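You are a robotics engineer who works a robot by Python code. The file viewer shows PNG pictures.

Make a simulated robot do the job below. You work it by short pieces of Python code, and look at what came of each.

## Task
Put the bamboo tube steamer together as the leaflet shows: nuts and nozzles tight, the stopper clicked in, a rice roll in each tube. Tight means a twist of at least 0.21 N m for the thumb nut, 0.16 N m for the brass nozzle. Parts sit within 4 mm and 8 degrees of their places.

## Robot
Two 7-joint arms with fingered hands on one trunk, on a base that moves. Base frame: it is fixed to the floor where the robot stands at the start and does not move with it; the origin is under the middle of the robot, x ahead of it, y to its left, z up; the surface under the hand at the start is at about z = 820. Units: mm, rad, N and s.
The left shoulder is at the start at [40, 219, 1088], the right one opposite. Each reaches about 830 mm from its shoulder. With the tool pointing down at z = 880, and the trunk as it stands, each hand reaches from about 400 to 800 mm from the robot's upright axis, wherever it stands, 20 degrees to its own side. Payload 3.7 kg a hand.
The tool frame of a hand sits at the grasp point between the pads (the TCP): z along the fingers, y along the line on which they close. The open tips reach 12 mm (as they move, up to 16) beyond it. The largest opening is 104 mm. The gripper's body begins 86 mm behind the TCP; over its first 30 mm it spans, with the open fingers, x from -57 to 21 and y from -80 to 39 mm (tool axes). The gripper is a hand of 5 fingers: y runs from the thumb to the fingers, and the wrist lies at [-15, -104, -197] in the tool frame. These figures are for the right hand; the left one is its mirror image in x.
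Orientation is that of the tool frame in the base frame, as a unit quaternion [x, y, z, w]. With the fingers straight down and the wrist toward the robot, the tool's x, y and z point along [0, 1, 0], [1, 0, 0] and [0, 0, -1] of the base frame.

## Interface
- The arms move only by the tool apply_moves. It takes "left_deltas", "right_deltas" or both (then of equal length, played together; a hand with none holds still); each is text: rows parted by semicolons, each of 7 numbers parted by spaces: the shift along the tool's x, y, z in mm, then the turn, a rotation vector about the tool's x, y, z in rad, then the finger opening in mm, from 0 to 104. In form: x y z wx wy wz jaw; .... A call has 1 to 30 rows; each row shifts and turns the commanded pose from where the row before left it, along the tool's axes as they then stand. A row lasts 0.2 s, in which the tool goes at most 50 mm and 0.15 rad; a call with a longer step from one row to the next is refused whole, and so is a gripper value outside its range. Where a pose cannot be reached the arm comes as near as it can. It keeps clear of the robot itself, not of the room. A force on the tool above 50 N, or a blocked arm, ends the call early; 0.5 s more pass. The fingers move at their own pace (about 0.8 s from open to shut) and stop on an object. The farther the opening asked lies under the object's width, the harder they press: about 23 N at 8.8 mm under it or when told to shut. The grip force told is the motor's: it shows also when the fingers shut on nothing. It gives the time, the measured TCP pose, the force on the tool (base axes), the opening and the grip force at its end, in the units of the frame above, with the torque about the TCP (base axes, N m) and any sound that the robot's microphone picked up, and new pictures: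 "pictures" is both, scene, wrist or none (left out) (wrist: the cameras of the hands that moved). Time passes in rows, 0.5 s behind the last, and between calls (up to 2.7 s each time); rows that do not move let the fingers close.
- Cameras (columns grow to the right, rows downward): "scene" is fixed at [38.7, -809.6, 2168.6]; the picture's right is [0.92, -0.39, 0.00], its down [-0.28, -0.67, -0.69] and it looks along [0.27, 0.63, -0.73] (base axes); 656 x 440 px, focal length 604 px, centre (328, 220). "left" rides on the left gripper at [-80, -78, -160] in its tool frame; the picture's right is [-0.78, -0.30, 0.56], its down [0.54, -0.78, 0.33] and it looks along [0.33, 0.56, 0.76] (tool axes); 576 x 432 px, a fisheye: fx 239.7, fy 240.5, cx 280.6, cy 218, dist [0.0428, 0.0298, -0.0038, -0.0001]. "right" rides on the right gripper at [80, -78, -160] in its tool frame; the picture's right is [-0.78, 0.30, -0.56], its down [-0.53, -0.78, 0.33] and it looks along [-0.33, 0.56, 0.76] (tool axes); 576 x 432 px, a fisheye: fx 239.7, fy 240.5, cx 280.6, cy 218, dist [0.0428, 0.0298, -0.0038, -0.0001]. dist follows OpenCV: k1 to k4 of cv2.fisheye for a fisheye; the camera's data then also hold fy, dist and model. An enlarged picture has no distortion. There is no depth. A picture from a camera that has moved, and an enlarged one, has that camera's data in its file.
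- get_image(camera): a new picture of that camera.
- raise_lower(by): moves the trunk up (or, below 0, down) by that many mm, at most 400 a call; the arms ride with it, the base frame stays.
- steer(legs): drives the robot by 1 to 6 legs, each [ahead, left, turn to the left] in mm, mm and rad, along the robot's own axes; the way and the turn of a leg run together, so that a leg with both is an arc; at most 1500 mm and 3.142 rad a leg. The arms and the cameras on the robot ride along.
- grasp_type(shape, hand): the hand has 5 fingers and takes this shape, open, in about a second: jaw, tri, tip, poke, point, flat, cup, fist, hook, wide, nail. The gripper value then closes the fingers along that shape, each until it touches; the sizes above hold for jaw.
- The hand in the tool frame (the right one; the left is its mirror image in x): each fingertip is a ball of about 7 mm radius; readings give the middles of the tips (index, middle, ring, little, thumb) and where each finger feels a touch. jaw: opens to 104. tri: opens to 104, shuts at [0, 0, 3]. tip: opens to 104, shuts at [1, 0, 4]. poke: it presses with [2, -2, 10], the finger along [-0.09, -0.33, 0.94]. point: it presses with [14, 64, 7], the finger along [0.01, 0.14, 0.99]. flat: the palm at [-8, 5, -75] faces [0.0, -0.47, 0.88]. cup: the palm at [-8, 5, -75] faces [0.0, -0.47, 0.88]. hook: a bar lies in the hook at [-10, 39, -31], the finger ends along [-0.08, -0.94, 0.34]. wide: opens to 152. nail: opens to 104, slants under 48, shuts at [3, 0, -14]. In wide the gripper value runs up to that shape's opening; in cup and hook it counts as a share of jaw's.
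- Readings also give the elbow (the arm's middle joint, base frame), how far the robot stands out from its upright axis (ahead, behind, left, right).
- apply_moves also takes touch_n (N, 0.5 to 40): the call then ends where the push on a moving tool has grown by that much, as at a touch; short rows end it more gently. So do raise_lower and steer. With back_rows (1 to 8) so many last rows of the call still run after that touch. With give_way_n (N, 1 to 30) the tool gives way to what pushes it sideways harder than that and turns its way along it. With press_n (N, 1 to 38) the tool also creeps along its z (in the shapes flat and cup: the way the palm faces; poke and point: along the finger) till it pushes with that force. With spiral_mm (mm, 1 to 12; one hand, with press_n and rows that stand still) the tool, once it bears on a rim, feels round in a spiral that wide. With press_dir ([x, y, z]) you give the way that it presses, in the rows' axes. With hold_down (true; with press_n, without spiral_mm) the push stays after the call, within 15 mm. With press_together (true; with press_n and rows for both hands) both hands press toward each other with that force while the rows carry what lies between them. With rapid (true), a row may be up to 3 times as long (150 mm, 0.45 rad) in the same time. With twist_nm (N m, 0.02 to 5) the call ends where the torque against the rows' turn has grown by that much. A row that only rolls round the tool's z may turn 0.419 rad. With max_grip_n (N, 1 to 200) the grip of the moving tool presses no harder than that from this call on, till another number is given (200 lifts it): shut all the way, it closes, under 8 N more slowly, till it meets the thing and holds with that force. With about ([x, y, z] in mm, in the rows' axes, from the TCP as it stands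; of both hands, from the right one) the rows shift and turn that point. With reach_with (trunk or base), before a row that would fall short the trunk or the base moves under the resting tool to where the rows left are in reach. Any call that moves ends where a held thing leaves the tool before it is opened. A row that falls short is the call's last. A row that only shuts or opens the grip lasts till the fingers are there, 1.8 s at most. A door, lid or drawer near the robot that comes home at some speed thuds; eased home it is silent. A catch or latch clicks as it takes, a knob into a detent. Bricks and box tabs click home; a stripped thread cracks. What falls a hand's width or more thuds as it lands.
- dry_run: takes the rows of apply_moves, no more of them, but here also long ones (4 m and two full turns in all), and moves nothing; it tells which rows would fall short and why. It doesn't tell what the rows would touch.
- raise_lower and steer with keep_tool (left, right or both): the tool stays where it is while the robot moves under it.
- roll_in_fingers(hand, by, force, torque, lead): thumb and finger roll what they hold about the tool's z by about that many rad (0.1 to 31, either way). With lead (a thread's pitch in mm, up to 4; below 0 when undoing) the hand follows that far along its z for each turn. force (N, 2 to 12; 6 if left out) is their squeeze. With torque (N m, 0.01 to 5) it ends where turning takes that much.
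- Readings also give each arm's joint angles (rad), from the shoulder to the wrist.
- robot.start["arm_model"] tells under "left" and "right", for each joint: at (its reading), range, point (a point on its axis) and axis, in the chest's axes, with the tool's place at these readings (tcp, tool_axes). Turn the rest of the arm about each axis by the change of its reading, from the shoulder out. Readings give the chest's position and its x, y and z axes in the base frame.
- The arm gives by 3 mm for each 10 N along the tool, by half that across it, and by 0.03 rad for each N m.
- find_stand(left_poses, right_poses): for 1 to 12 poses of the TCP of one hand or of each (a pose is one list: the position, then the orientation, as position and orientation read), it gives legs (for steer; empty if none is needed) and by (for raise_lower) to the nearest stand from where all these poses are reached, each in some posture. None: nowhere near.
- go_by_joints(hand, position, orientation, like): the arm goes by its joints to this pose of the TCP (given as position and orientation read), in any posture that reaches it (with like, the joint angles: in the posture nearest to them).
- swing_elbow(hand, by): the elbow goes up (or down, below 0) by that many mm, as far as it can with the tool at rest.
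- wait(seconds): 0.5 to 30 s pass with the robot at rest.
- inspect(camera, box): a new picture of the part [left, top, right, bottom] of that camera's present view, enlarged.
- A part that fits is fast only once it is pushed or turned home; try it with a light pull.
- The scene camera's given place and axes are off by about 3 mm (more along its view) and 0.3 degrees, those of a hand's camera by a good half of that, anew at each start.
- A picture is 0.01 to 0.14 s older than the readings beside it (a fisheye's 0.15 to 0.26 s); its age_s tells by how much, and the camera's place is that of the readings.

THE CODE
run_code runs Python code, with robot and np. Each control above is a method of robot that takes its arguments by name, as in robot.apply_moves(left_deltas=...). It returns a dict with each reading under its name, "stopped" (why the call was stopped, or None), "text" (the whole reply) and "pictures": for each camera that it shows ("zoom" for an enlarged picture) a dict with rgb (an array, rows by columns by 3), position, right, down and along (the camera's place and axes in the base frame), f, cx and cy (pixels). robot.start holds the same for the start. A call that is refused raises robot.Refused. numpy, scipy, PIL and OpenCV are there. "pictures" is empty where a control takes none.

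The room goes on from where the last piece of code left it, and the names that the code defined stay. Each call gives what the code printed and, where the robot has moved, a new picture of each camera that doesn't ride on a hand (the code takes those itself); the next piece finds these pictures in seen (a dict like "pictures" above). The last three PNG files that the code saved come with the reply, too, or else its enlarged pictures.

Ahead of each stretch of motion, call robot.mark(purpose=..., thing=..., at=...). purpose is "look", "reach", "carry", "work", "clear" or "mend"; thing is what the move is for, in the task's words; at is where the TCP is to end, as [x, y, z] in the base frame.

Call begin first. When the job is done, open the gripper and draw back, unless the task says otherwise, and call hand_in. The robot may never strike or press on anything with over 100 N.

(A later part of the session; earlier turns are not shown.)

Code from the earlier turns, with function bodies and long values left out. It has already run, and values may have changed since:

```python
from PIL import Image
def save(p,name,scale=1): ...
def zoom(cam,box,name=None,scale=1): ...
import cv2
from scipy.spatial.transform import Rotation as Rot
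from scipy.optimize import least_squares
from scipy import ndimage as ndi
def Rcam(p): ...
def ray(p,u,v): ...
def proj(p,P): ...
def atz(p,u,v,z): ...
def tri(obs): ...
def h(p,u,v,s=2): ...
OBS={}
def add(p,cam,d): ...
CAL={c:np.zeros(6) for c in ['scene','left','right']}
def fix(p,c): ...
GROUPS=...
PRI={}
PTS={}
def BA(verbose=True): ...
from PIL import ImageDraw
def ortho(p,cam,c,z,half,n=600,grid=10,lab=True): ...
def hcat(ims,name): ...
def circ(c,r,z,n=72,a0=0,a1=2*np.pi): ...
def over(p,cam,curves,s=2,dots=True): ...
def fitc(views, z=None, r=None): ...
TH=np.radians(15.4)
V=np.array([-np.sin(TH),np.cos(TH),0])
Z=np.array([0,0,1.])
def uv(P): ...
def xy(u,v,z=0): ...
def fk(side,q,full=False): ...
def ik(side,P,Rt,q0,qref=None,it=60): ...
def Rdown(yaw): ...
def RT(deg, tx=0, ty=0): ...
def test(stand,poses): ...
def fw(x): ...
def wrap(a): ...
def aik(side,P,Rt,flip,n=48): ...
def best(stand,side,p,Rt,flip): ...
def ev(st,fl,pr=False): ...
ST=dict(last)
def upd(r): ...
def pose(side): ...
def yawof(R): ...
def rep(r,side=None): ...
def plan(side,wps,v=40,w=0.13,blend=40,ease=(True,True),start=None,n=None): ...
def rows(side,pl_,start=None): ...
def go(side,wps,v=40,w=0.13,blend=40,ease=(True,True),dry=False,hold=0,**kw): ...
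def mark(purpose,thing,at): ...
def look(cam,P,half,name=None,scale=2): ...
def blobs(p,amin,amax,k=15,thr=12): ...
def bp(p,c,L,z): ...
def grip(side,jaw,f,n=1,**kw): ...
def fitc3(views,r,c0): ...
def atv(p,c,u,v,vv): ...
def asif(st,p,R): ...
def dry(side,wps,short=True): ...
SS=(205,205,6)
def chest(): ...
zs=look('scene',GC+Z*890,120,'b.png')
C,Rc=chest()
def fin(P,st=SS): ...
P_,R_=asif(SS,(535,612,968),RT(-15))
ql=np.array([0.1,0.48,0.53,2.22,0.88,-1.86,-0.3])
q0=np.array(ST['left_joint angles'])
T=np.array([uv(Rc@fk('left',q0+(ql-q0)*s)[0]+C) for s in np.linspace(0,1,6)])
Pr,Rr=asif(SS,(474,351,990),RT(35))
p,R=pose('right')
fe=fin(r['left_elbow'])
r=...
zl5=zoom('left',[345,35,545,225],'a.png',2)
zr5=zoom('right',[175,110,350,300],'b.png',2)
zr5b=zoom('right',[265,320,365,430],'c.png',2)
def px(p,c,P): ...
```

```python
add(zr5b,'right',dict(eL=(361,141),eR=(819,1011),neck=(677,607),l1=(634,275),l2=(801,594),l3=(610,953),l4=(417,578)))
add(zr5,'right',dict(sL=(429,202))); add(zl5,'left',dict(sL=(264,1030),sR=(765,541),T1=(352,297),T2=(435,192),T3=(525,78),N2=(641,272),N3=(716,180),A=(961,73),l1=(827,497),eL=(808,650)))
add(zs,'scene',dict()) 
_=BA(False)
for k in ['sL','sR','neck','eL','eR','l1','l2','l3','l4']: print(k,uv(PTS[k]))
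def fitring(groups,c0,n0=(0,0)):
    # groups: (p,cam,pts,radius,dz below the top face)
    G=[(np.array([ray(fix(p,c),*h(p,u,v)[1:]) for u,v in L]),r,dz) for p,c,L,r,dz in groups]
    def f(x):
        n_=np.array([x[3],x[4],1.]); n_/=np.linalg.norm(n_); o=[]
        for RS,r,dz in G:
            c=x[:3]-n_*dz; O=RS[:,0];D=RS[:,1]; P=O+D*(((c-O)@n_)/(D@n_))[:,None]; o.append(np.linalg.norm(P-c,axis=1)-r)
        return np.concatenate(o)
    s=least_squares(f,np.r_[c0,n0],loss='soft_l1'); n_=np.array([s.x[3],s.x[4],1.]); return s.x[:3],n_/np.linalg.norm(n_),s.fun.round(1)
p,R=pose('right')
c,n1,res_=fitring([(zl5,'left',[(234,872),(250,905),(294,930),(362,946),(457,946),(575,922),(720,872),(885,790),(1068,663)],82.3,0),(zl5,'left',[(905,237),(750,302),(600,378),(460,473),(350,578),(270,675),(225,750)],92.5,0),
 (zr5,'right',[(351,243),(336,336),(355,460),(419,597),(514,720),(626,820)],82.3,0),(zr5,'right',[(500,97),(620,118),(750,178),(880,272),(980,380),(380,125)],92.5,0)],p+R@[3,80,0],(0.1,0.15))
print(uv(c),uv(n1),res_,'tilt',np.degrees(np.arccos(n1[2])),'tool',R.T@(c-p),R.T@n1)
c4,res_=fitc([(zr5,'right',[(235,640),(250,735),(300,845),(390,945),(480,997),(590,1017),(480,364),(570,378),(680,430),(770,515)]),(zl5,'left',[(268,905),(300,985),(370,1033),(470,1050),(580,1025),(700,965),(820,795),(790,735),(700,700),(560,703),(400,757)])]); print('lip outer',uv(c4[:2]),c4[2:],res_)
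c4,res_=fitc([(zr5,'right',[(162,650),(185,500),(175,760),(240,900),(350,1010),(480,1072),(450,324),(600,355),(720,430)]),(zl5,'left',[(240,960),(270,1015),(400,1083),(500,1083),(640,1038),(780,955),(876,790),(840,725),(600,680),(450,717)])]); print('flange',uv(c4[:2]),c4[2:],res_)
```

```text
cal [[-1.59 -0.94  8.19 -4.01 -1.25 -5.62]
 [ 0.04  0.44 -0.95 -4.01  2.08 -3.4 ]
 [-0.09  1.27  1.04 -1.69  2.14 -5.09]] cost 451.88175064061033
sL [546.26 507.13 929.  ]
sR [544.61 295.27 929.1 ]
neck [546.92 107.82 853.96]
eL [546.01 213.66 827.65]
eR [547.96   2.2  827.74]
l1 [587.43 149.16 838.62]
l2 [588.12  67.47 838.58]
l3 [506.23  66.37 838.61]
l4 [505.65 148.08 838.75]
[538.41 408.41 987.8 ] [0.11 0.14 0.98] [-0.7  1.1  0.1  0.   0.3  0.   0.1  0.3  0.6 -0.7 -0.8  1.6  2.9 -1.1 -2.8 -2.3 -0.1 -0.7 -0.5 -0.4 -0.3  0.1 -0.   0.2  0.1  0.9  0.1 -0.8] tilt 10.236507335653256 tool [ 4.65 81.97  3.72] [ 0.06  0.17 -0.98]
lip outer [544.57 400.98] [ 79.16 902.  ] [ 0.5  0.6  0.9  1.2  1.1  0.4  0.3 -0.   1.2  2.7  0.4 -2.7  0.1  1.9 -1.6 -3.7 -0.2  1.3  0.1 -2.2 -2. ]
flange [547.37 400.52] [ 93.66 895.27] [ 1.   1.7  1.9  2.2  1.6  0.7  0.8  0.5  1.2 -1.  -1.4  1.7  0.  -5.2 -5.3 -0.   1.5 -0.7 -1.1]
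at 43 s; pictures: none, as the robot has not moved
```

```python
def bad(th=3):
    for k,o in OBS.items():
        if k in PTS and len(o)>1:
            for i,(cam,p,u,v) in enumerate(o):
                oo,d=ray(fix(p,cam),u,v); e=np.linalg.norm(np.cross(PTS[k]-oo,d))
                if e>th: print(k,i,cam,round(e,1),uv(oo).round())
bad(1.2)
print({k:px(zl5,'left',PTS[k])[0] for k in ['T1','T2','T3','T4','N2','N3','A','l1','l2','l4']})
```

```text
T1 1 left 1.5 [ 387.  260. 1261.]
T1 3 left 43.1 [ 439.  563. 1128.]
T2 1 left 1.7 [ 387.  260. 1261.]
T2 3 left 39.7 [ 439.  563. 1128.]
T3 1 left 1.7 [ 387.  260. 1261.]
T3 4 left 36.4 [ 439.  563. 1128.]
R3 2 right 1.9 [ 366.   20. 1306.]
R4 2 right 1.5 [ 366.   20. 1306.]
S1 1 left 1.2 [ 387.  260. 1261.]
S1 2 right 1.4 [ 366.   20. 1306.]
S2 2 right 1.4 [ 366.   20. 1306.]
S3 2 right 1.2 [ 366.   20. 1306.]
S4 2 right 1.8 [ 366.   20. 1306.]
N2 4 left 2.1 [ 439.  563. 1128.]
N3 4 left 2.6 [ 439.  563. 1128.]
N4 1 left 1.5 [ 387.  260. 1261.]
stop 2 right 1.3 [ 366.   20. 1306.]
A 4 left 1.9 [ 439.  563. 1128.]
ring 1 left 1.3 [ 387.  260. 1261.]
c1 2 right 1.3 [ 366.   20. 1306.]
c2 1 left 1.4 [ 387.  260. 1261.]
c3 1 right 2.6 [ 366.   20. 1306.]
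l1 5 left 1.4 [ 439.  563. 1128.]
eL 5 left 1.2 [ 439.  563. 1128.]
sR 3 left 1.3 [ 493.  299. 1174.]
lf2 0 right 2.4 [ 366.   20. 1306.]
lf2 2 right 1.4 [ 366.   20. 1306.]
lf3 0 right 1.5 [ 366.   20. 1306.]
h6 0 left 1.2 [ 536.  524. 1056.]
fm 1 scene 1.4 [-175. -785. 2163.]
{'T1': array([276.7, 389.9]), 'T2': array([355.6, 290.2]), 'T3': array([441.4, 182.5]), 'T4': array([531.5,  68.4]), 'N2': array([644.5, 265.2]), 'N3': array([720.8, 170.4]), 'A': array([968.3,  65.2]), 'l1': array([831.9, 492.8]), 'l2': array([1011.2,  316.1]), 'l4': array([1162.3,  459.9])}
at 43 s; pictures: none, as the robot has not moved
```

```python
for k in ['T1','T2','T3']: OBS[k]=[o for o in OBS[k] if o[1] is not zl5]
add(zl5,'left',dict(T2=(352,297),T3=(435,192),T4=(525,78)))
OLD=set()
for k,o in OBS.items():
    for cam,p,u,v in o:
        if cam!='scene' and not any(p is q for q in (zl5,zr5,zr5b)): OLD.add(tuple(np.round(p['position'],1)))
PRI.pop('fi');PRI.pop('fm');OBS.pop('fi');OBS.pop('fm')
from scipy.sparse import lil_matrix
def BA(verbose=False):
    keys=[k for k,o in OBS.items() if len(o)>1]
    P0=np.array([PTS[k] if k in PTS else tri([(fix(x[1],x[0]),x[2],x[3]) for x in OBS[k]])[0] for k in keys])
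    poses={}; rws=[]
    for i,k in enumerate(keys):
        for cam,p,u,v in OBS[k]:
            key=(cam,tuple(np.round(p['position'],1)),tuple(np.round(p['along'],3)))
            j=poses.setdefault(key,len(poses))
            o,d=ray(p,u,v); R0=Rcam(p)
            rws.append((i,['scene','left','right'].index(cam),j,o,R0,R0.T@d,(1.3 if k[0] in 'RcS' or k[:2] in('lf','st') else 0.6)/p['f'],key[1] in OLD))
    I,C,J,O,RR,D,SG,OL=[np.array([r[i] for r in rws]) for i in range(8)]
    sig=np.array([[3,3,5,.005,.005,.005],[1.8,1.8,1.8,.003,.003,.003],[1.8,1.8,1.8,.003,.003,.003],[1.5,1.5,1,.001,.001,.002]])
    sp=np.array([[.01,.01,.01,1e-5,1e-5,1e-5] if k[0]=='scene' else [.3,.3,.3,.001,.001,.001] for k in poses])
    n=len(poses)
    def un(x): return x[:24].reshape(4,6)*sig,x[24:24+6*n].reshape(n,6)*sp,x[24+6*n:].reshape(-1,3)
    def f(x):
        c,e,P=un(x); t=c[C]+e[J]; PP=P[I].copy()
        PP[OL]+=c[3,:3]+np.cross(c[3,3:],PP[OL]-[100,200,850])
        Q=np.einsum('nji,nj->ni',RR,PP-O)-t[:,:3]
        Q=Rot.from_rotvec(-t[:,3:]).apply(Q); Q/=np.linalg.norm(Q,axis=1)[:,None]
        r=[((Q-D)/SG[:,None]).ravel(),x[:24+6*n]]
        for g in GROUPS:
            zz=np.array([P[keys.index(k),2] for k in g if k in keys])
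            if len(zz)>1: r.append((zz-zz.mean())/0.2)
        for k,(v,s) in PRI.items():
            if k in keys: r.append((P[keys.index(k)]-v)/np.array(s))
        return np.concatenate(r)
    s=least_squares(f,np.r_[np.zeros(24+6*n),P0.ravel()],loss='soft_l1',f_scale=2)
    c,e,P=un(s.x)
    for i,cn in enumerate(['scene','left','right']): CAL[cn]=c[i]
    for i,k in enumerate(keys): PTS[k]=P[i]
    print('cal',np.c_[c[:,:3],c[:,3:]*1000],'cost',round(s.cost,1),'pose noise',e[:,:3].std().round(2),(e[:,3:].std()*1000).round(2))
    return s
_=BA()
for k in ['sL','sR','neck','eL','eR','l1','l2','l3','l4','c1','A','B','stop','N1','N2','N3','N4','T1','T4']: print(k,uv(PTS[k]))
p,R=pose('right')
ringobs=[(zl5,'left',[(234,872),(250,905),(294,930),(362,946),(457,946),(575,922),(720,872),(885,790),(1068,663)],82.3,0),(zl5,'left',[(905,237),(750,302),(600,378),(460,473),(350,578),(270,675),(225,750)],92.5,0),
 (zr5,'right',[(351,243),(336,336),(355,460),(419,597),(514,720),(626,820)],82.3,0),(zr5,'right',[(500,97),(620,118),(750,178),(880,272),(980,380),(380,125)],92.5,0)]
c,n1,res_=fitring(ringobs,p+R@[3,80,0],(0.1,0.15))
print(uv(c),uv(n1),res_,'tilt',np.degrees(np.arccos(n1[2])),'tool',R.T@(c-p),R.T@n1)
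```

```text
cal [[-0.48 -0.74  2.14 -3.87 -0.95 -5.71]
 [ 0.66 -0.62 -1.65 -2.39 -1.77 -1.98]
 [ 0.9   1.1   1.64 -1.31  1.95 -4.24]
 [-0.25  0.25  0.42  0.11  0.04  0.03]] cost 34.7 pose noise 0.18 0.38
sL [547.   506.42 929.99]
sR [545.53 294.29 929.97]
neck [548.59 107.2  853.06]
eL [547.63 213.27 826.83]
eR [549.63   1.43 826.8 ]
l1 [589.2  148.62 837.74]
l2 [589.94  66.72 837.64]
l3 [507.8   65.72 837.69]
l4 [507.21 147.58 837.79]
c1 [ 678.18 -150.52  827.96]
A [700.77 -85.07 845.24]
B [ 814.16 -117.96  845.22]
stop [710.97 -34.58 851.43]
N1 [802.19 185.62 863.72]
N2 [762.9   17.97 863.69]
N3 [767.92 -37.54 863.61]
N4 [850.44 -54.13 863.65]
T1 [860.29 179.58 939.47]
T4 [860.73 -12.33 939.43]
[538.91 407.79 988.58] [0.11 0.14 0.98] [-1.1  0.7 -0.1 -0.1  0.4  0.2  0.4  0.7  0.9 -1.  -1.   1.5  2.9 -1.  -2.8 -2.5 -0.1 -0.8 -0.7 -0.6 -0.6 -0.2 -0.1  0.2  0.1  1.   0.2 -1. ] tilt 10.226528184199768 tool [ 3.85 82.02  2.93] [ 0.05  0.17 -0.98]
at 43 s; pictures: none, as the robot has not moved
```

```python
def rays(p,cam,UV):
    q=fix(p,cam); UV=np.asarray(UV,float); D=np.c_[(UV[:,0]-q['cx'])/q['f'],(UV[:,1]-q['cy'])/q['f'],np.ones(len(UV))]@Rcam(q).T
    return np.tile(q['position'],(len(UV),1)),D/np.linalg.norm(D,axis=1)[:,None]
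def colmask(p,kind):
    a=cv2.GaussianBlur(p['rgb'],(0,0),0.8).astype(float); r,g,b=a[...,0],a[...,1],a[...,2]; s=r+g+b+12
    if kind=='red': return (r-np.maximum(g,b))/s>0.13
    if kind=='green': return (g-np.maximum(r,b))/s>0.13
    if kind=='yellow': return ((np.minimum(r,g)-b)/s>0.13)&(r>0.93*g)&(r<1.25*g)
    if kind=='brass': return ((g-b)/s>0.14)&(r>1.1*g)
    if kind=='purple': return (np.minimum(r,b)-g)/s>0.06
def edgepts(p,m,dark=45,step=3,minlen=60):
    cs,_=cv2.findContours(m.astype(np.uint8),cv2.RETR_LIST,cv2.CHAIN_APPROX_NONE)
    P=np.concatenate([c[:,0,:] for c in cs if len(c)>minlen])[::step]; H,W=m.shape
    P=P[(P[:,0]>4)&(P[:,1]>4)&(P[:,0]<W-5)&(P[:,1]<H-5)]
    sm=cv2.GaussianBlur(m.astype(np.float32),(0,0),2); gy,gx=np.gradient(sm); n=-np.c_[gx[P[:,1],P[:,0]],gy[P[:,1],P[:,0]]]; n/=np.linalg.norm(n,axis=1)[:,None]+1e-9
    o=np.round(P+4*n).astype(int); out=p['rgb'][o[:,1],o[:,0]].astype(float)
    ok=out.max(1)>dark
    return (P+0.5*n)[ok]
def cylres(x,O,D,H,Ro,Ri=None):
    n=np.array([x[3],x[4],1.]); n/=np.linalg.norm(n); c=x[:3]; dn=D@n
    t0=((c-O)@n)/dn; t1=((c-n*H-O)@n)/dn; A=O+D*t0[:,None]-c; B=O+D*t1[:,None]-(c-n*H); E=B-A
    s=np.clip(-(A*E).sum(1)/((E*E).sum(1)+1e-9),0,1); ro=np.linalg.norm(A+E*s[:,None],axis=1)-Ro
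    if Ri is None: return ro
    ri=np.maximum(np.linalg.norm(A,axis=1),np.linalg.norm(B,axis=1))-Ri
    return np.where(np.abs(ro)<np.abs(ri),ro,ri)
def fitcyl(views,c0,n0,H,Ro,Ri=None,gate=(5,2,1),free='',prior=None,show=None):
    OD=[rays(p,c,E) for p,c,E in views]; O=np.concatenate([a for a,b in OD]); D=np.concatenate([b for a,b in OD])
    x=np.r_[c0,n0[0]/n0[2],n0[1]/n0[2],H,Ro,Ri or 0]; x0=x.copy()
    sg=np.array([20,20,20,.3,.3,3 if 'H' in free else .001,3 if 'R' in free else .001,3 if 'I' in free else .001])
    if prior is not None: sg[:5]=prior
    g=lambda x,k: cylres(x,O[k],D[k],x[5],x[6],x[7] if Ri else None)
    for gt in gate:
        k=np.abs(g(x,slice(None)))<gt
        s=least_squares(lambda y:np.r_[g(x0+y*sg,k)/0.4,y],(x-x0)/sg,loss='soft_l1'); x=x0+s.x*sg
    r=g(x,slice(None)); k=np.abs(r)<gate[-1]; n=np.array([x[3],x[4],1.]); n/=np.linalg.norm(n)
    print('  fit',uv(x[:3]),'n',uv(n).round(3),'H,R',x[5:],'inl',k.sum(),'/',len(k),'rms %.2f'%r[k].std())
    if show:
        ims=[];i=0
        for p,c,E in views:
            im=Image.fromarray(p['rgb']); d=ImageDraw.Draw(im)
            for e,kk in zip(E,k[i:i+len(E)]): d.point(tuple(e),fill=(0,255,255) if kk else (255,0,255))
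            i+=len(E); ims.append(im)
        hcat(ims,show)
    return x[:3],n
E=[(p_,c_,edgepts(p_,colmask(p_,'red'))) for p_,c_ in [(zl5,'left'),(zr5,'right')]]
c,n1=fitcyl(E,c,n1,6,92.5,82,free='HRI',show='a.png')
ct,nt=R.T@(c-p),R.T@n1; print(ct,nt)
PC=(PTS['sL']+PTS['sR'])/2; PC[2]=0; print(uv(PC))
def align(R,nt,nd):
    a=np.cross(R@nt,nd); return Rot.from_rotvec(a/np.linalg.norm(a)*np.arcsin(np.linalg.norm(a))).as_matrix()@R
Y=RT(35)[:,1]; nd=Z*np.cos(np.radians(5))+Y*np.sin(np.radians(5)); R1=align(R,nt,nd); T=PC+Y*1.5+Z*924-R1@ct
go('right',[(T+Z*25,R1),(T,R1)],v=14,w=0.04,blend=15,dry=True);
```

```text
fit [537.91 408.33 989.99] n [0.1  0.14 0.98] H,R [ 7.25 90.59 81.4 ] inl 905 / 1282 rms 0.46
[ 4.87 81.53  1.52] [ 0.06  0.16 -0.98]
[546.26 400.35   0.  ]
7 rows; every row is in reach
right fingertips at the last pose, as now bent (base frame): [[372.0, 471.0, 932.0], [377.0, 454.0, 975.0], [388.0, 440.0, 980.0], [397.0, 432.0, 985.0], [361.0, 457.0, 931.0]]
at 43 s; pictures: scene, a.png
```

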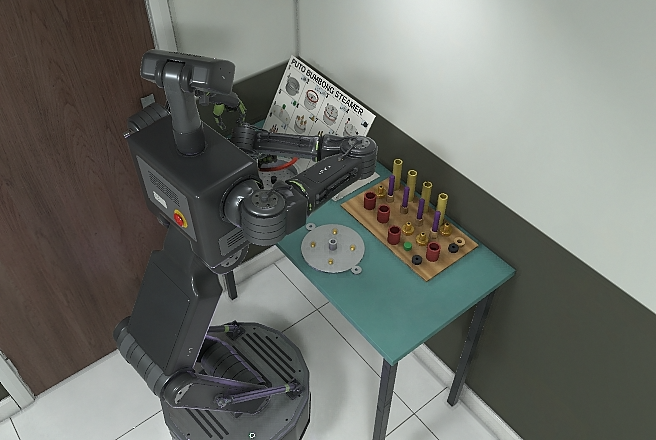

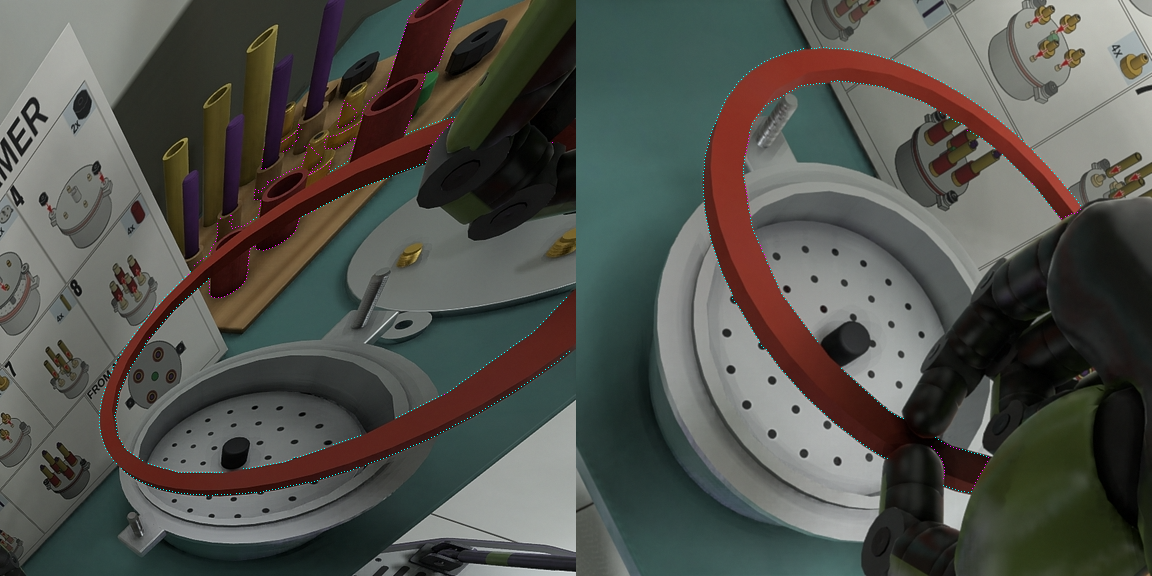

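```python
mark('carry','gasket',T-Z*20)
go('right',[(T+Z*28,R1),(T,R1)],v=14,w=0.04,blend=15)
zl6=zoom('left',[355,45,555,230],'a.png',2)
zr6=zoom('right',[185,110,360,300],'b.png',2)
p,R=pose('right')
E=[(p_,c_,edgepts(p_,colmask(p_,'red'))) for p_,c_ in [(zl6,'left'),(zr6,'right')]]
c,n1=fitcyl(E,p+R@ct,R@nt,7,91.2,81.4,free='HRI')
ct,nt=R.T@(c-p),R.T@n1; print(ct,nt)
over(zr6,'right',[circ(PC,80,901,120),circ(PC,75.3,901,120),circ(PC,92,897,120)]).save('b.png')
over(zl6,'left',[circ(PC,80,901,120),circ(PC,75.3,901,120),circ(PC,92,897,120)]).save('a.png')
```

```text
t 45.1 stopped: None
  > right joints allow a turn about the tool's z of: [1.396, -2.094]
  right uvz [481.75 350.04 917.8 ] yaw 34.3 zax [ 0.03  0.09 -0.99] F [-0.2  -0.36 -0.6 ] T [-0.01  0.   -0.01] w 2.4 g 9.6
    q [1.333, 0.073, -1.85, 2.211, 0.476, -1.538, 1.756] elbow [ 577.   29. 1137.]
     right_touch [[1.0, 0.3, -9.0], None, None, None, [-0.4, -8.2, -8.4]]
  fit [546.73 400.81 923.33] n [0.09 0.07 0.99] H,R [ 7.09 91.47 82.14] inl 790 / 1341 rms 0.45
[ 5.26 82.47  1.31] [ 0.07  0.19 -0.98]
at 45 s; pictures: scene, b.png, a.png
```

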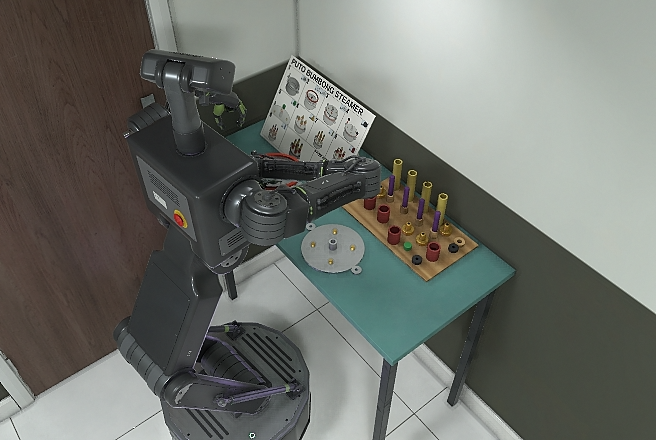

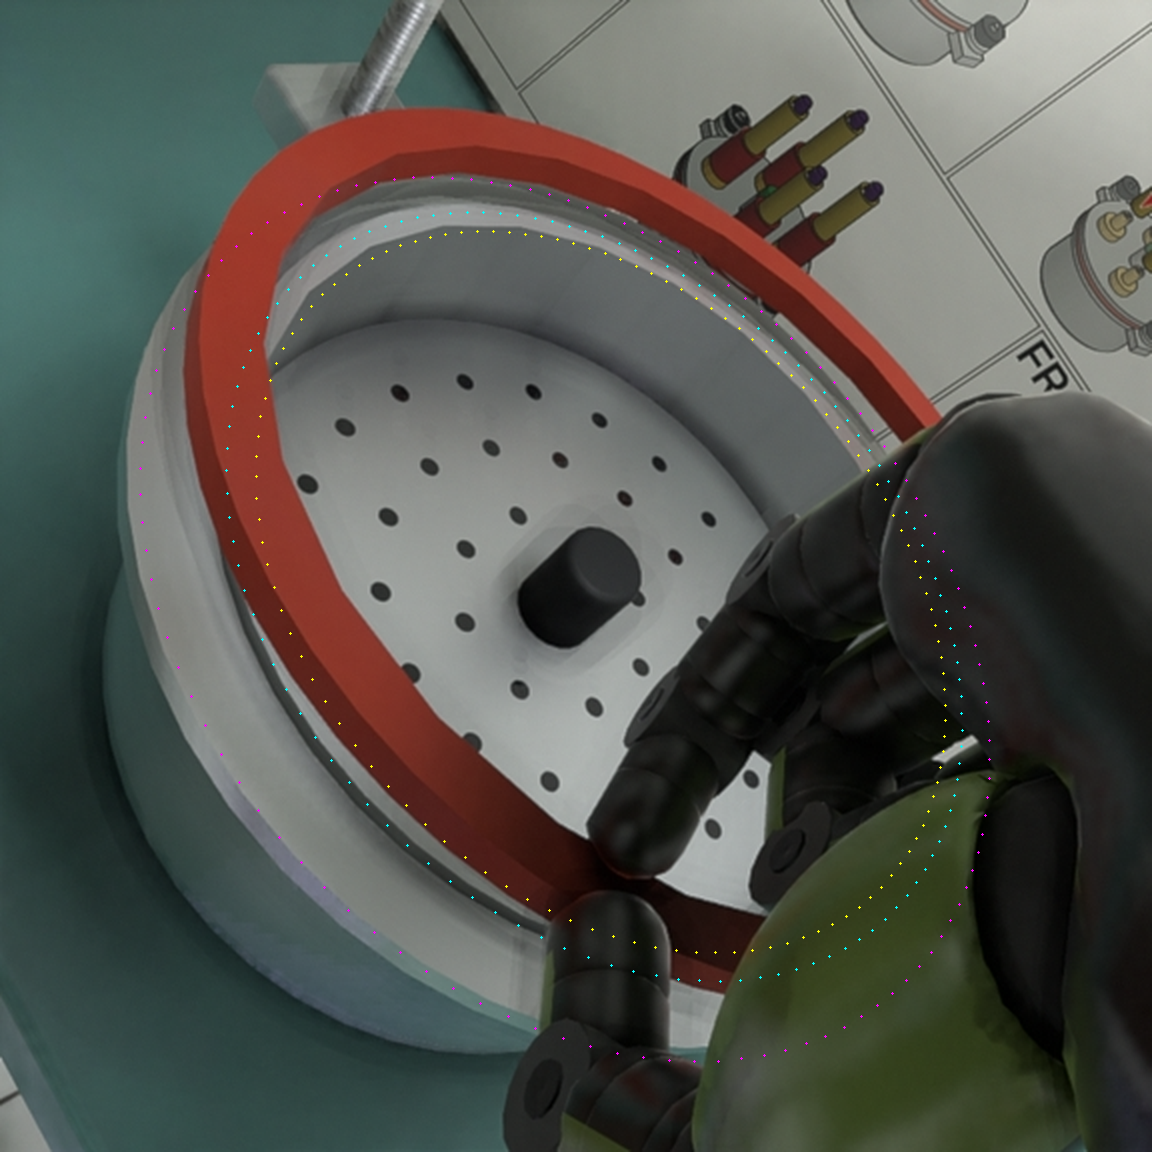

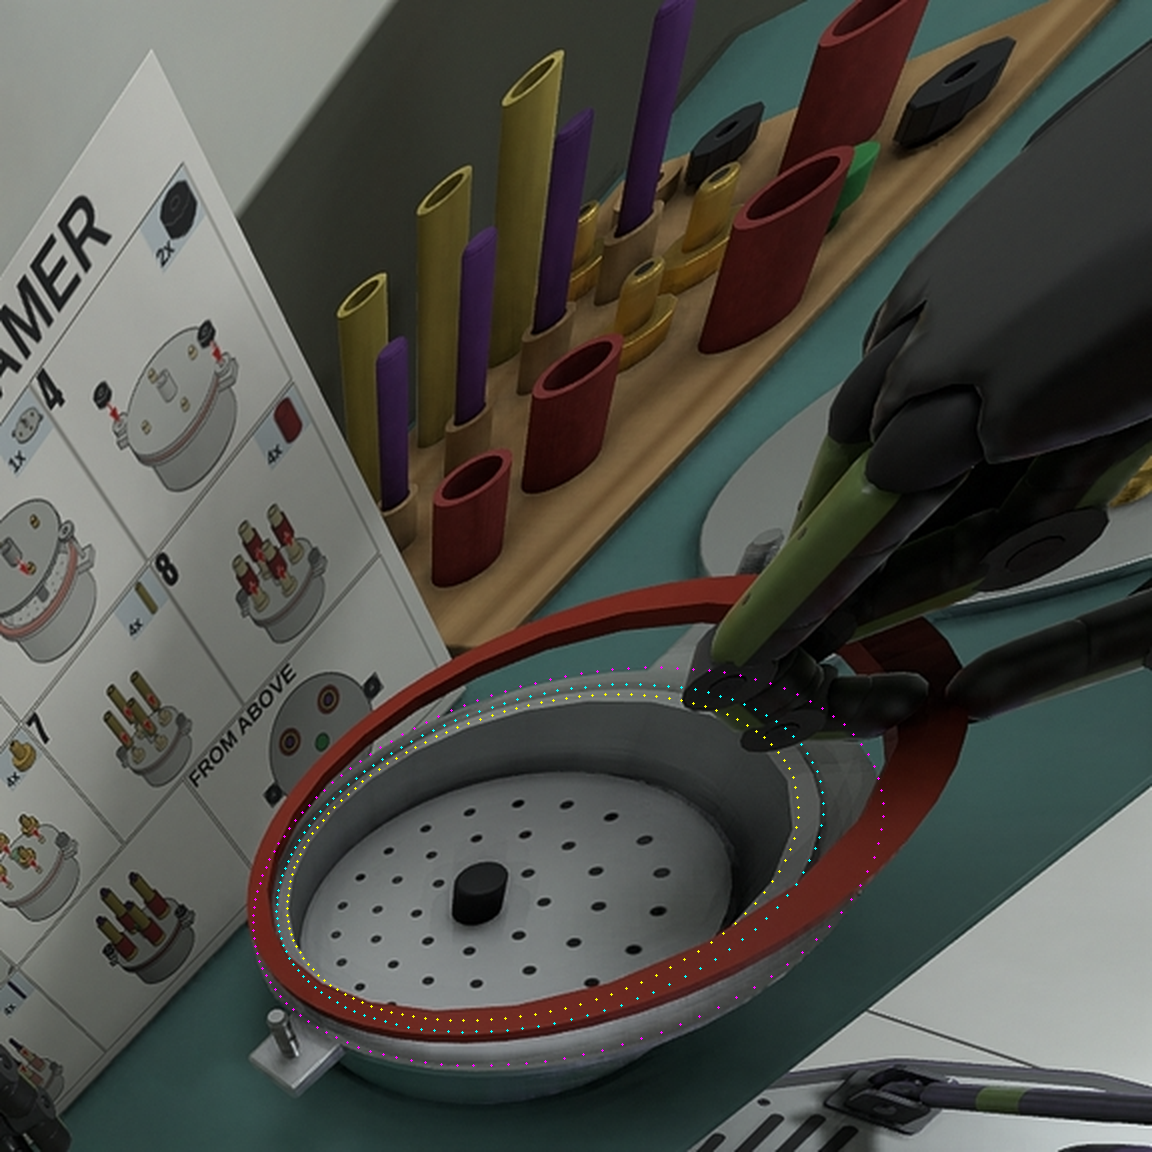

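```python
def circedges(p,cam,c,r,z,pol,rng=3.0,n=180,thr=6,excl=None,arc=None):
    # pol=+1: brighter outside the circle ; returns edge pixels
    q=fix(p,cam); g=cv2.GaussianBlur(cv2.cvtColor(p['rgb'],cv2.COLOR_RGB2GRAY).astype(np.float32),(0,0),0.7); H,W=g.shape
    a=np.linspace(0,2*np.pi,n,endpoint=False) if arc is None else np.radians(np.linspace(arc[0],arc[1],n))+TH
    ss=np.linspace(-rng,rng,41); out=[]
    for t in a:
        uvp=proj(q,np.c_[c[0]+(r+ss)*np.cos(t),c[1]+(r+ss)*np.sin(t),np.full(41,z)])
        if uvp.min()<2 or uvp[:,0].max()>W-3 or uvp[:,1].max()>H-3: continue
        if excl is not None and excl[np.round(uvp[:,1]).astype(int),np.round(uvp[:,0]).astype(int)].any(): continue
        L=np.linalg.norm(uvp[-1]-uvp[0])/40
        pr_=ndi.map_coordinates(g,[uvp[:,1],uvp[:,0]],order=3); d=np.gradient(pr_)/L; d=d*pol if pol else np.abs(d); i=d.argmax()
        if 1<i<39 and d[i]>thr: out.append(uvp[i])
    return np.array(out).reshape(-1,2)
def fitcirc(groups,c0,z0,fixz=False,fixr=False,gate=(2,0.8)):
    # groups: (p,cam,E,index of circle); circles: list of (r,dz) in CIRC
    G=[(rays(p,c,E),r,dz) for p,c,E,r,dz in groups if len(E)]; rs=sorted(set((r,dz) for _,r,dz in G))
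    def f(x):
        o=[]
        for (O,D),r,dz in G:
            P=O+D*((x[2]+dz-O[:,2])/D[:,2])[:,None]; o.append(np.hypot(P[:,0]-x[0],P[:,1]-x[1])-r-x[3+rs.index((r,dz))])
        return np.concatenate(o)
    x=np.r_[c0[:2],z0,np.zeros(len(rs))]; k=slice(None)
    for gt in (99,)+tuple(gate):
        k=np.abs(f(x))<gt
        x=least_squares(lambda y:np.r_[f(y)[k]/0.3,(y[2]-z0)/(0.001 if fixz else 10),y[3:]/(0.001 if fixr else 3)],x,loss='soft_l1').x
    r=f(x); print('  circ',uv(x[:3]),'r',[round(a[0]+b,2) for a,b in zip(rs,x[3:])],'inl',k.sum(),'/',len(k),'rms %.2f'%r[k].std()); return x
def exm(p): return ndi.binary_dilation(colmask(p,'red')|(cv2.GaussianBlur(p['rgb'],(0,0),1).max(2)<50),iterations=2)
gs=[]
for p_,c_ in [(zl6,'left'),(zr6,'right'),(zl5,'left'),(zr5,'right')]:
    g_=[(p_,c_,circedges(p_,c_,PC,75.3,901,1,excl=exm(p_),thr=5),75.3,0),(p_,c_,circedges(p_,c_,PC,80.3,901,-1,rng=2.5,excl=exm(p_),thr=5),80.3,0)]
    print(c_,[len(x[2]) for x in g_]); fitcirc(g_,PC,901,fixz=True); gs+=g_
x=fitcirc(gs[:4],PC,901); x=fitcirc(gs,PC,901)
```

```text
left [72, 47]
  circ [545.79 401.68 901.  ] r [np.float64(74.1), np.float64(79.49)] inl 119 / 119 rms 0.16
right [65, 70]
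  circ [545.37 403.61 901.  ] r [np.float64(73.76), np.float64(79.09)] inl 119 / 135 rms 0.19
left [131, 136]
  circ [545.95 401.35 901.  ] r [np.float64(74.35), np.float64(79.62)] inl 267 / 267 rms 0.22
right [88, 107]
  circ [546.45 401.1  901.  ] r [np.float64(74.52), np.float64(79.93)] inl 195 / 195 rms 0.16
  circ [545.06 402.5  901.86] r [np.float64(74.09), np.float64(79.42)] inl 226 / 254 rms 0.32
  circ [545.75 401.7  901.45] r [np.float64(74.09), np.float64(79.42)] inl 625 / 716 rms 0.34
at 45 s; pictures: none, as the robot has not moved
```

```python
zl7=zoom('left',[355,45,555,230]); zr7=zoom('right',[185,110,360,300])
print(zr7['position']-zr6['position'],np.abs(zr7['rgb'].astype(int)-zr6['rgb']).mean(), zr7['position']-(p+R@[80,-78,-160]))
for p_,c_ in [(zl7,'left'),(zr7,'right')]:
    g_=[(p_,c_,circedges(p_,c_,PC+V*1.5,74.5,901,1,excl=exm(p_),thr=5),74.6,0),(p_,c_,circedges(p_,c_,PC+V*1.5,79.8,901,-1,rng=2.5,excl=exm(p_),thr=5),79.9,0)]
    print(c_); fitcirc(g_,PC,901,fixz=True); fitcirc(g_,PC,901,fixr=True)
    fitcyl([(p_,c_,edgepts(p_,colmask(p_,'red')))],c,n1,7,91.6,82)
```

```text
[0. 0. 0.] 5.118310747813786 [0.8  2.55 0.11]
left
  circ [545.77 401.72 901.  ] r [np.float64(74.07), np.float64(79.47)] inl 144 / 144 rms 0.19
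  circ [546.44 400.67 899.54] r [np.float64(74.6), np.float64(79.9)] inl 144 / 144 rms 0.20
  fit [547.26 399.78 922.55] n [0.07 0.07 0.99] H,R [ 7.  91.6 82. ] inl 413 / 804 rms 0.40
right
  circ [545.37 403.58 901.  ] r [np.float64(73.79), np.float64(79.11)] inl 122 / 135 rms 0.20
  circ [547.16 404.03 899.21] r [np.float64(74.6), np.float64(79.9)] inl 122 / 135 rms 0.20
  fit [547.69 402.15 921.58] n [0.09 0.07 0.99] H,R [ 7.  91.6 82. ] inl 466 / 559 rms 0.30
at 45 s; pictures: 144_zoom.png, 145_zoom.png
```

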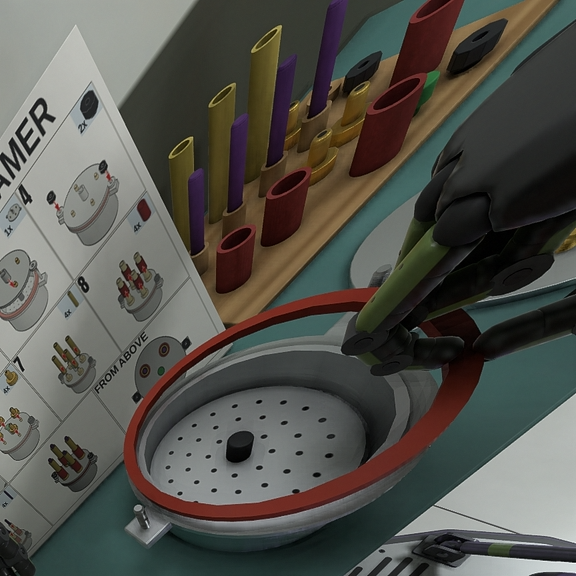

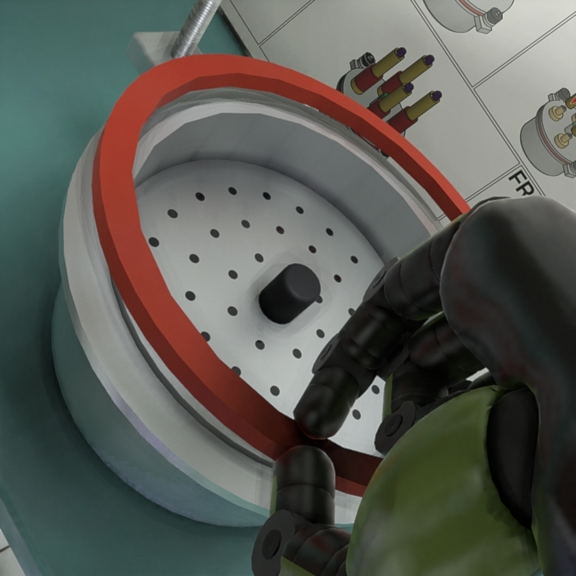

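```python
p,R=pose('right'); a=p+xy(0.6,2.3,0)
go('right',[(a-Z*2,),(a-Z*12,),(a-Z*19-Y*2.5,),(a-Z*28-Y*2.5,)],v=4,blend=2,ease=(False,False),touch_n=2.5)
zl7=zoom('left',[355,45,555,230],'a.png',2); zr7=zoom('right',[185,110,360,300],'b.png',2)
p,R=pose('right')
for p_,c_ in [(zl7,'left'),(zr7,'right')]:
    g_=[(p_,c_,circedges(p_,c_,PC+V*1.5,74.6,899.5,1,excl=exm(p_),thr=5),74.6,0)]
    print(c_); fitcirc(g_,PC,899.5,fixr=True)
    fitcyl([(p_,c_,edgepts(p_,colmask(p_,'red')))],PC+Z*906,Z+Y*.03,7,91.6,82)
```

```text
t 47.5 stopped: stopped in row 8 (right hand): the force on the tool changed by as much as was asked; the commanded pose now lies on the row's line, as far along as the tool got
  > right joints allow a turn about the tool's z of: [1.396, -2.269]
  > stopped in row 8 (right hand): the force on the tool changed by as much as was asked; the commanded pose now lies on the row's line, as far along as the tool got
  right uvz [480.17 350.68 890.2 ] yaw 34.4 zax [ 0.03  0.09 -0.99] F [-0.26  1.32  0.5 ] T [-0.02  0.01  0.04] w 3.2 g 10.1
    q [1.279, 0.075, -1.908, 2.173, 0.396, -1.51, 1.765] elbow [ 574.   31. 1121.]
     right_touch [[0.7, -0.1, -9.4], None, None, None, [1.6, -7.8, -10.1]]
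left
  circ [546.57 400.88 899.5 ] r [np.float64(74.6)] inl 82 / 82 rms 0.22
  fit [546.73 398.15 905.07] n [-0.   -0.02  1.  ] H,R [ 7.  91.6 82. ] inl 334 / 733 rms 0.38
right
  circ [545.83 401.38 900.11] r [np.float64(74.6)] inl 17 / 18 rms 0.21
  fit [546.42 398.5  904.82] n [ 0.   -0.02  1.  ] H,R [ 7.  91.6 82. ] inl 451 / 590 rms 0.29
at 48 s; pictures: scene, a.png, b.png
```

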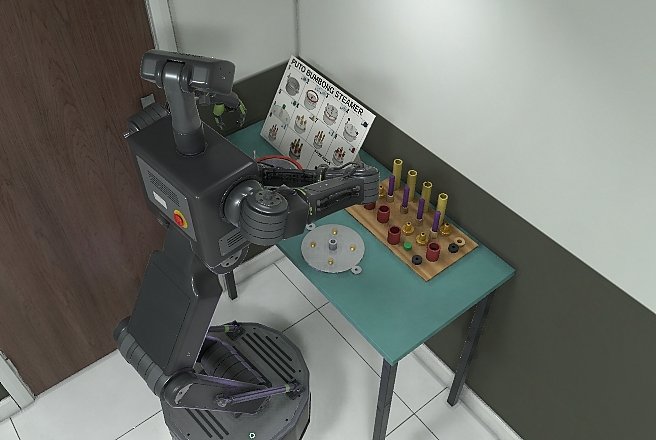

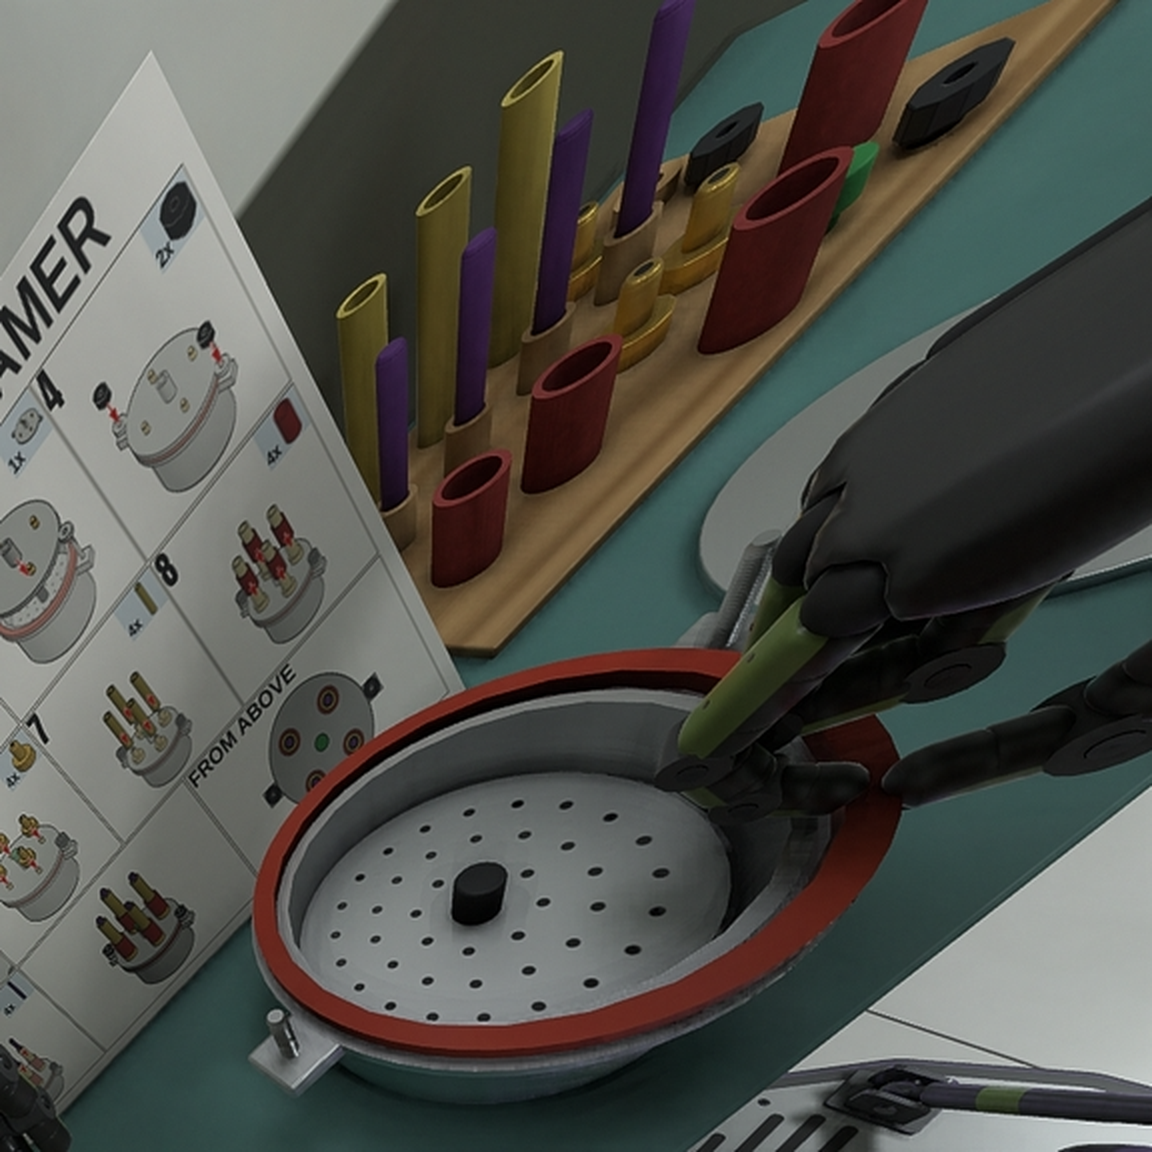

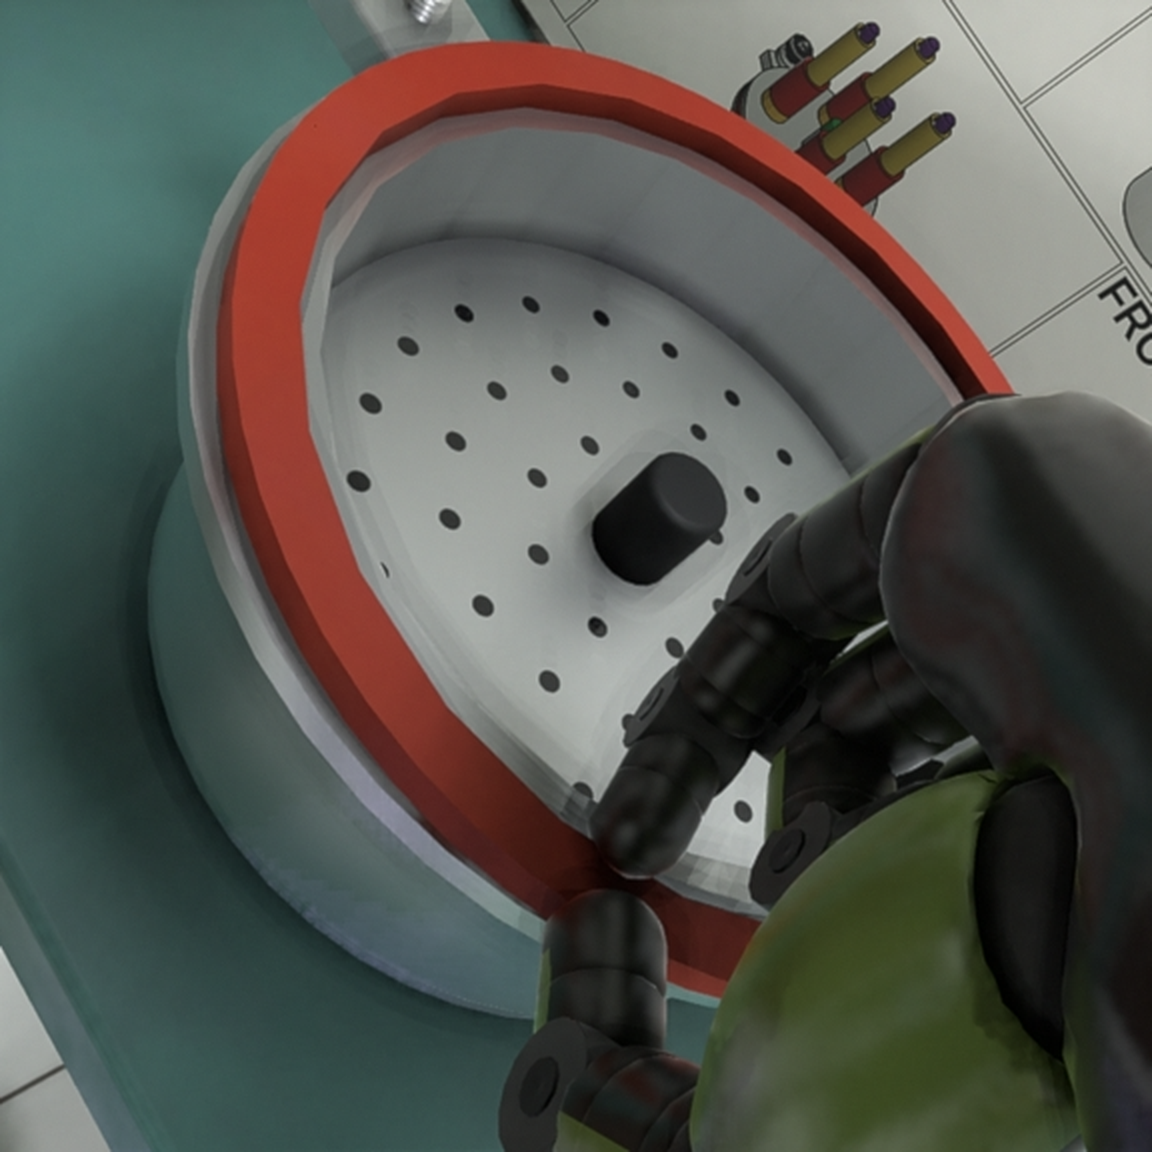

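```python
p,R=pose('right')
go('right',[(p+xy(0.0,3.0,0.5),)],v=1.5,ease=(False,False))
def ringchk(names=('a.png','b.png')):
    zl7=zoom('left',[355,75,555,230],names[0],1); zr7=zoom('right',[185,100,360,300],names[1],1)
    for p_,c_ in [(zl7,'left'),(zr7,'right')]:
        g_=[(p_,c_,circedges(p_,c_,PC+V*1.,74.6,899.5,1,excl=exm(p_),thr=4),74.6,0)]
        print(c_); fitcirc(g_,PC,899.5,fixr=True)
        fitcyl([(p_,c_,edgepts(p_,colmask(p_,'red')))],PC+Z*904,Z,7,91.6,82)
ringchk()
```

```text
t 48.6 stopped: None
  > right joints allow a turn about the tool's z of: [1.396, -2.269]
  right uvz [480.34 353.95 891.4 ] yaw 34.3 zax [ 0.03  0.09 -0.99] F [-0.07 -1.02  0.9 ] T [-0.01  0.    0.01] w 2.4 g 9.9
    q [1.278, 0.07, -1.904, 2.166, 0.4, -1.508, 1.763] elbow [ 572.   31. 1122.]
     right_touch [[0.3, 0.2, -8.9], None, None, None, [1.0, -8.1, -9.4]]
left
  circ [546.58 400.63 899.41] r [np.float64(74.6)] inl 88 / 89 rms 0.21
  fit [548.15 399.16 904.06] n [-0.01  0.    1.  ] H,R [ 7.  91.6 82. ] inl 359 / 755 rms 0.40
right
  circ [547.93 401.93 898.17] r [np.float64(74.6)] inl 68 / 71 rms 0.20
  fit [549.82 400.76 901.47] n [-0.   -0.03  1.  ] H,R [ 7.  91.6 82. ] inl 351 / 549 rms 0.37
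at 49 s; pictures: scene, a.png, b.png
```

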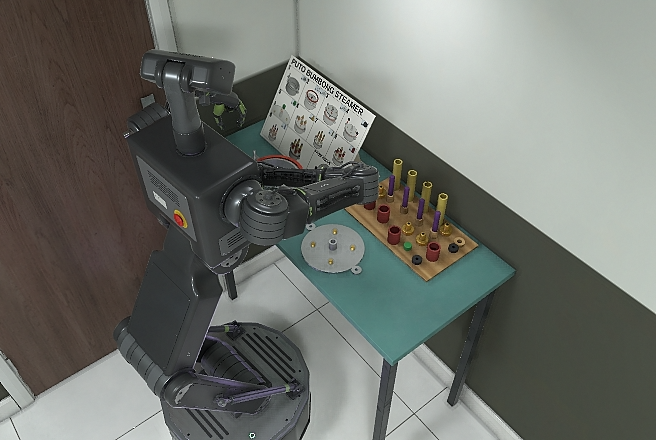

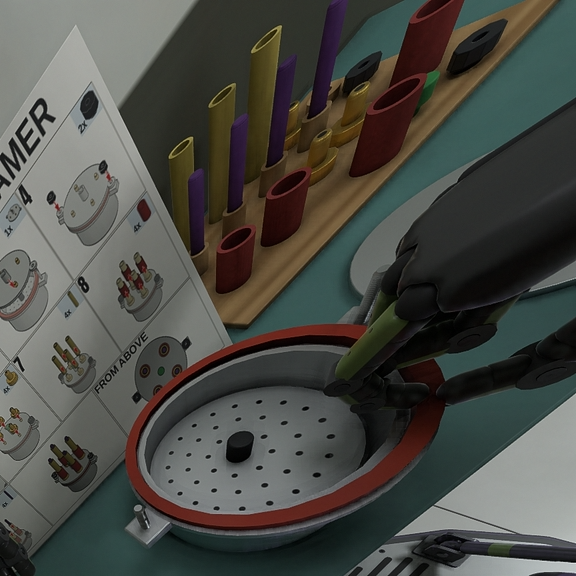

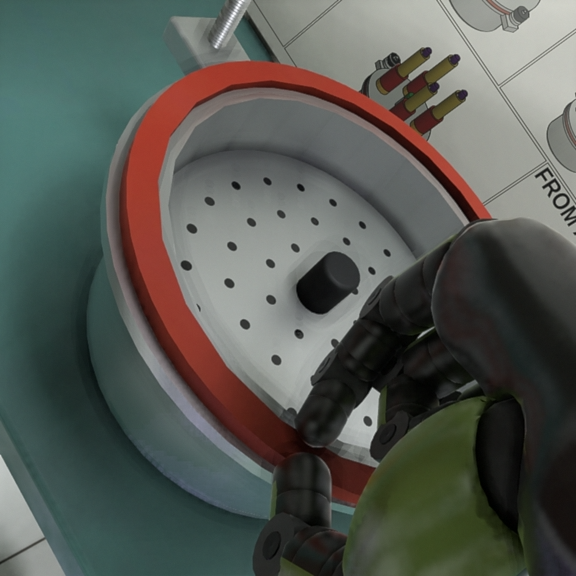

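```python
z1=look('left',PC+Z*900+RT(130)[:,1]*85,45,'a.png'); z2=look('right',PC+Z*900+RT(140)[:,1]*85,40,'b.png')
```

```text
at 49 s; pictures: a.png, b.png
```

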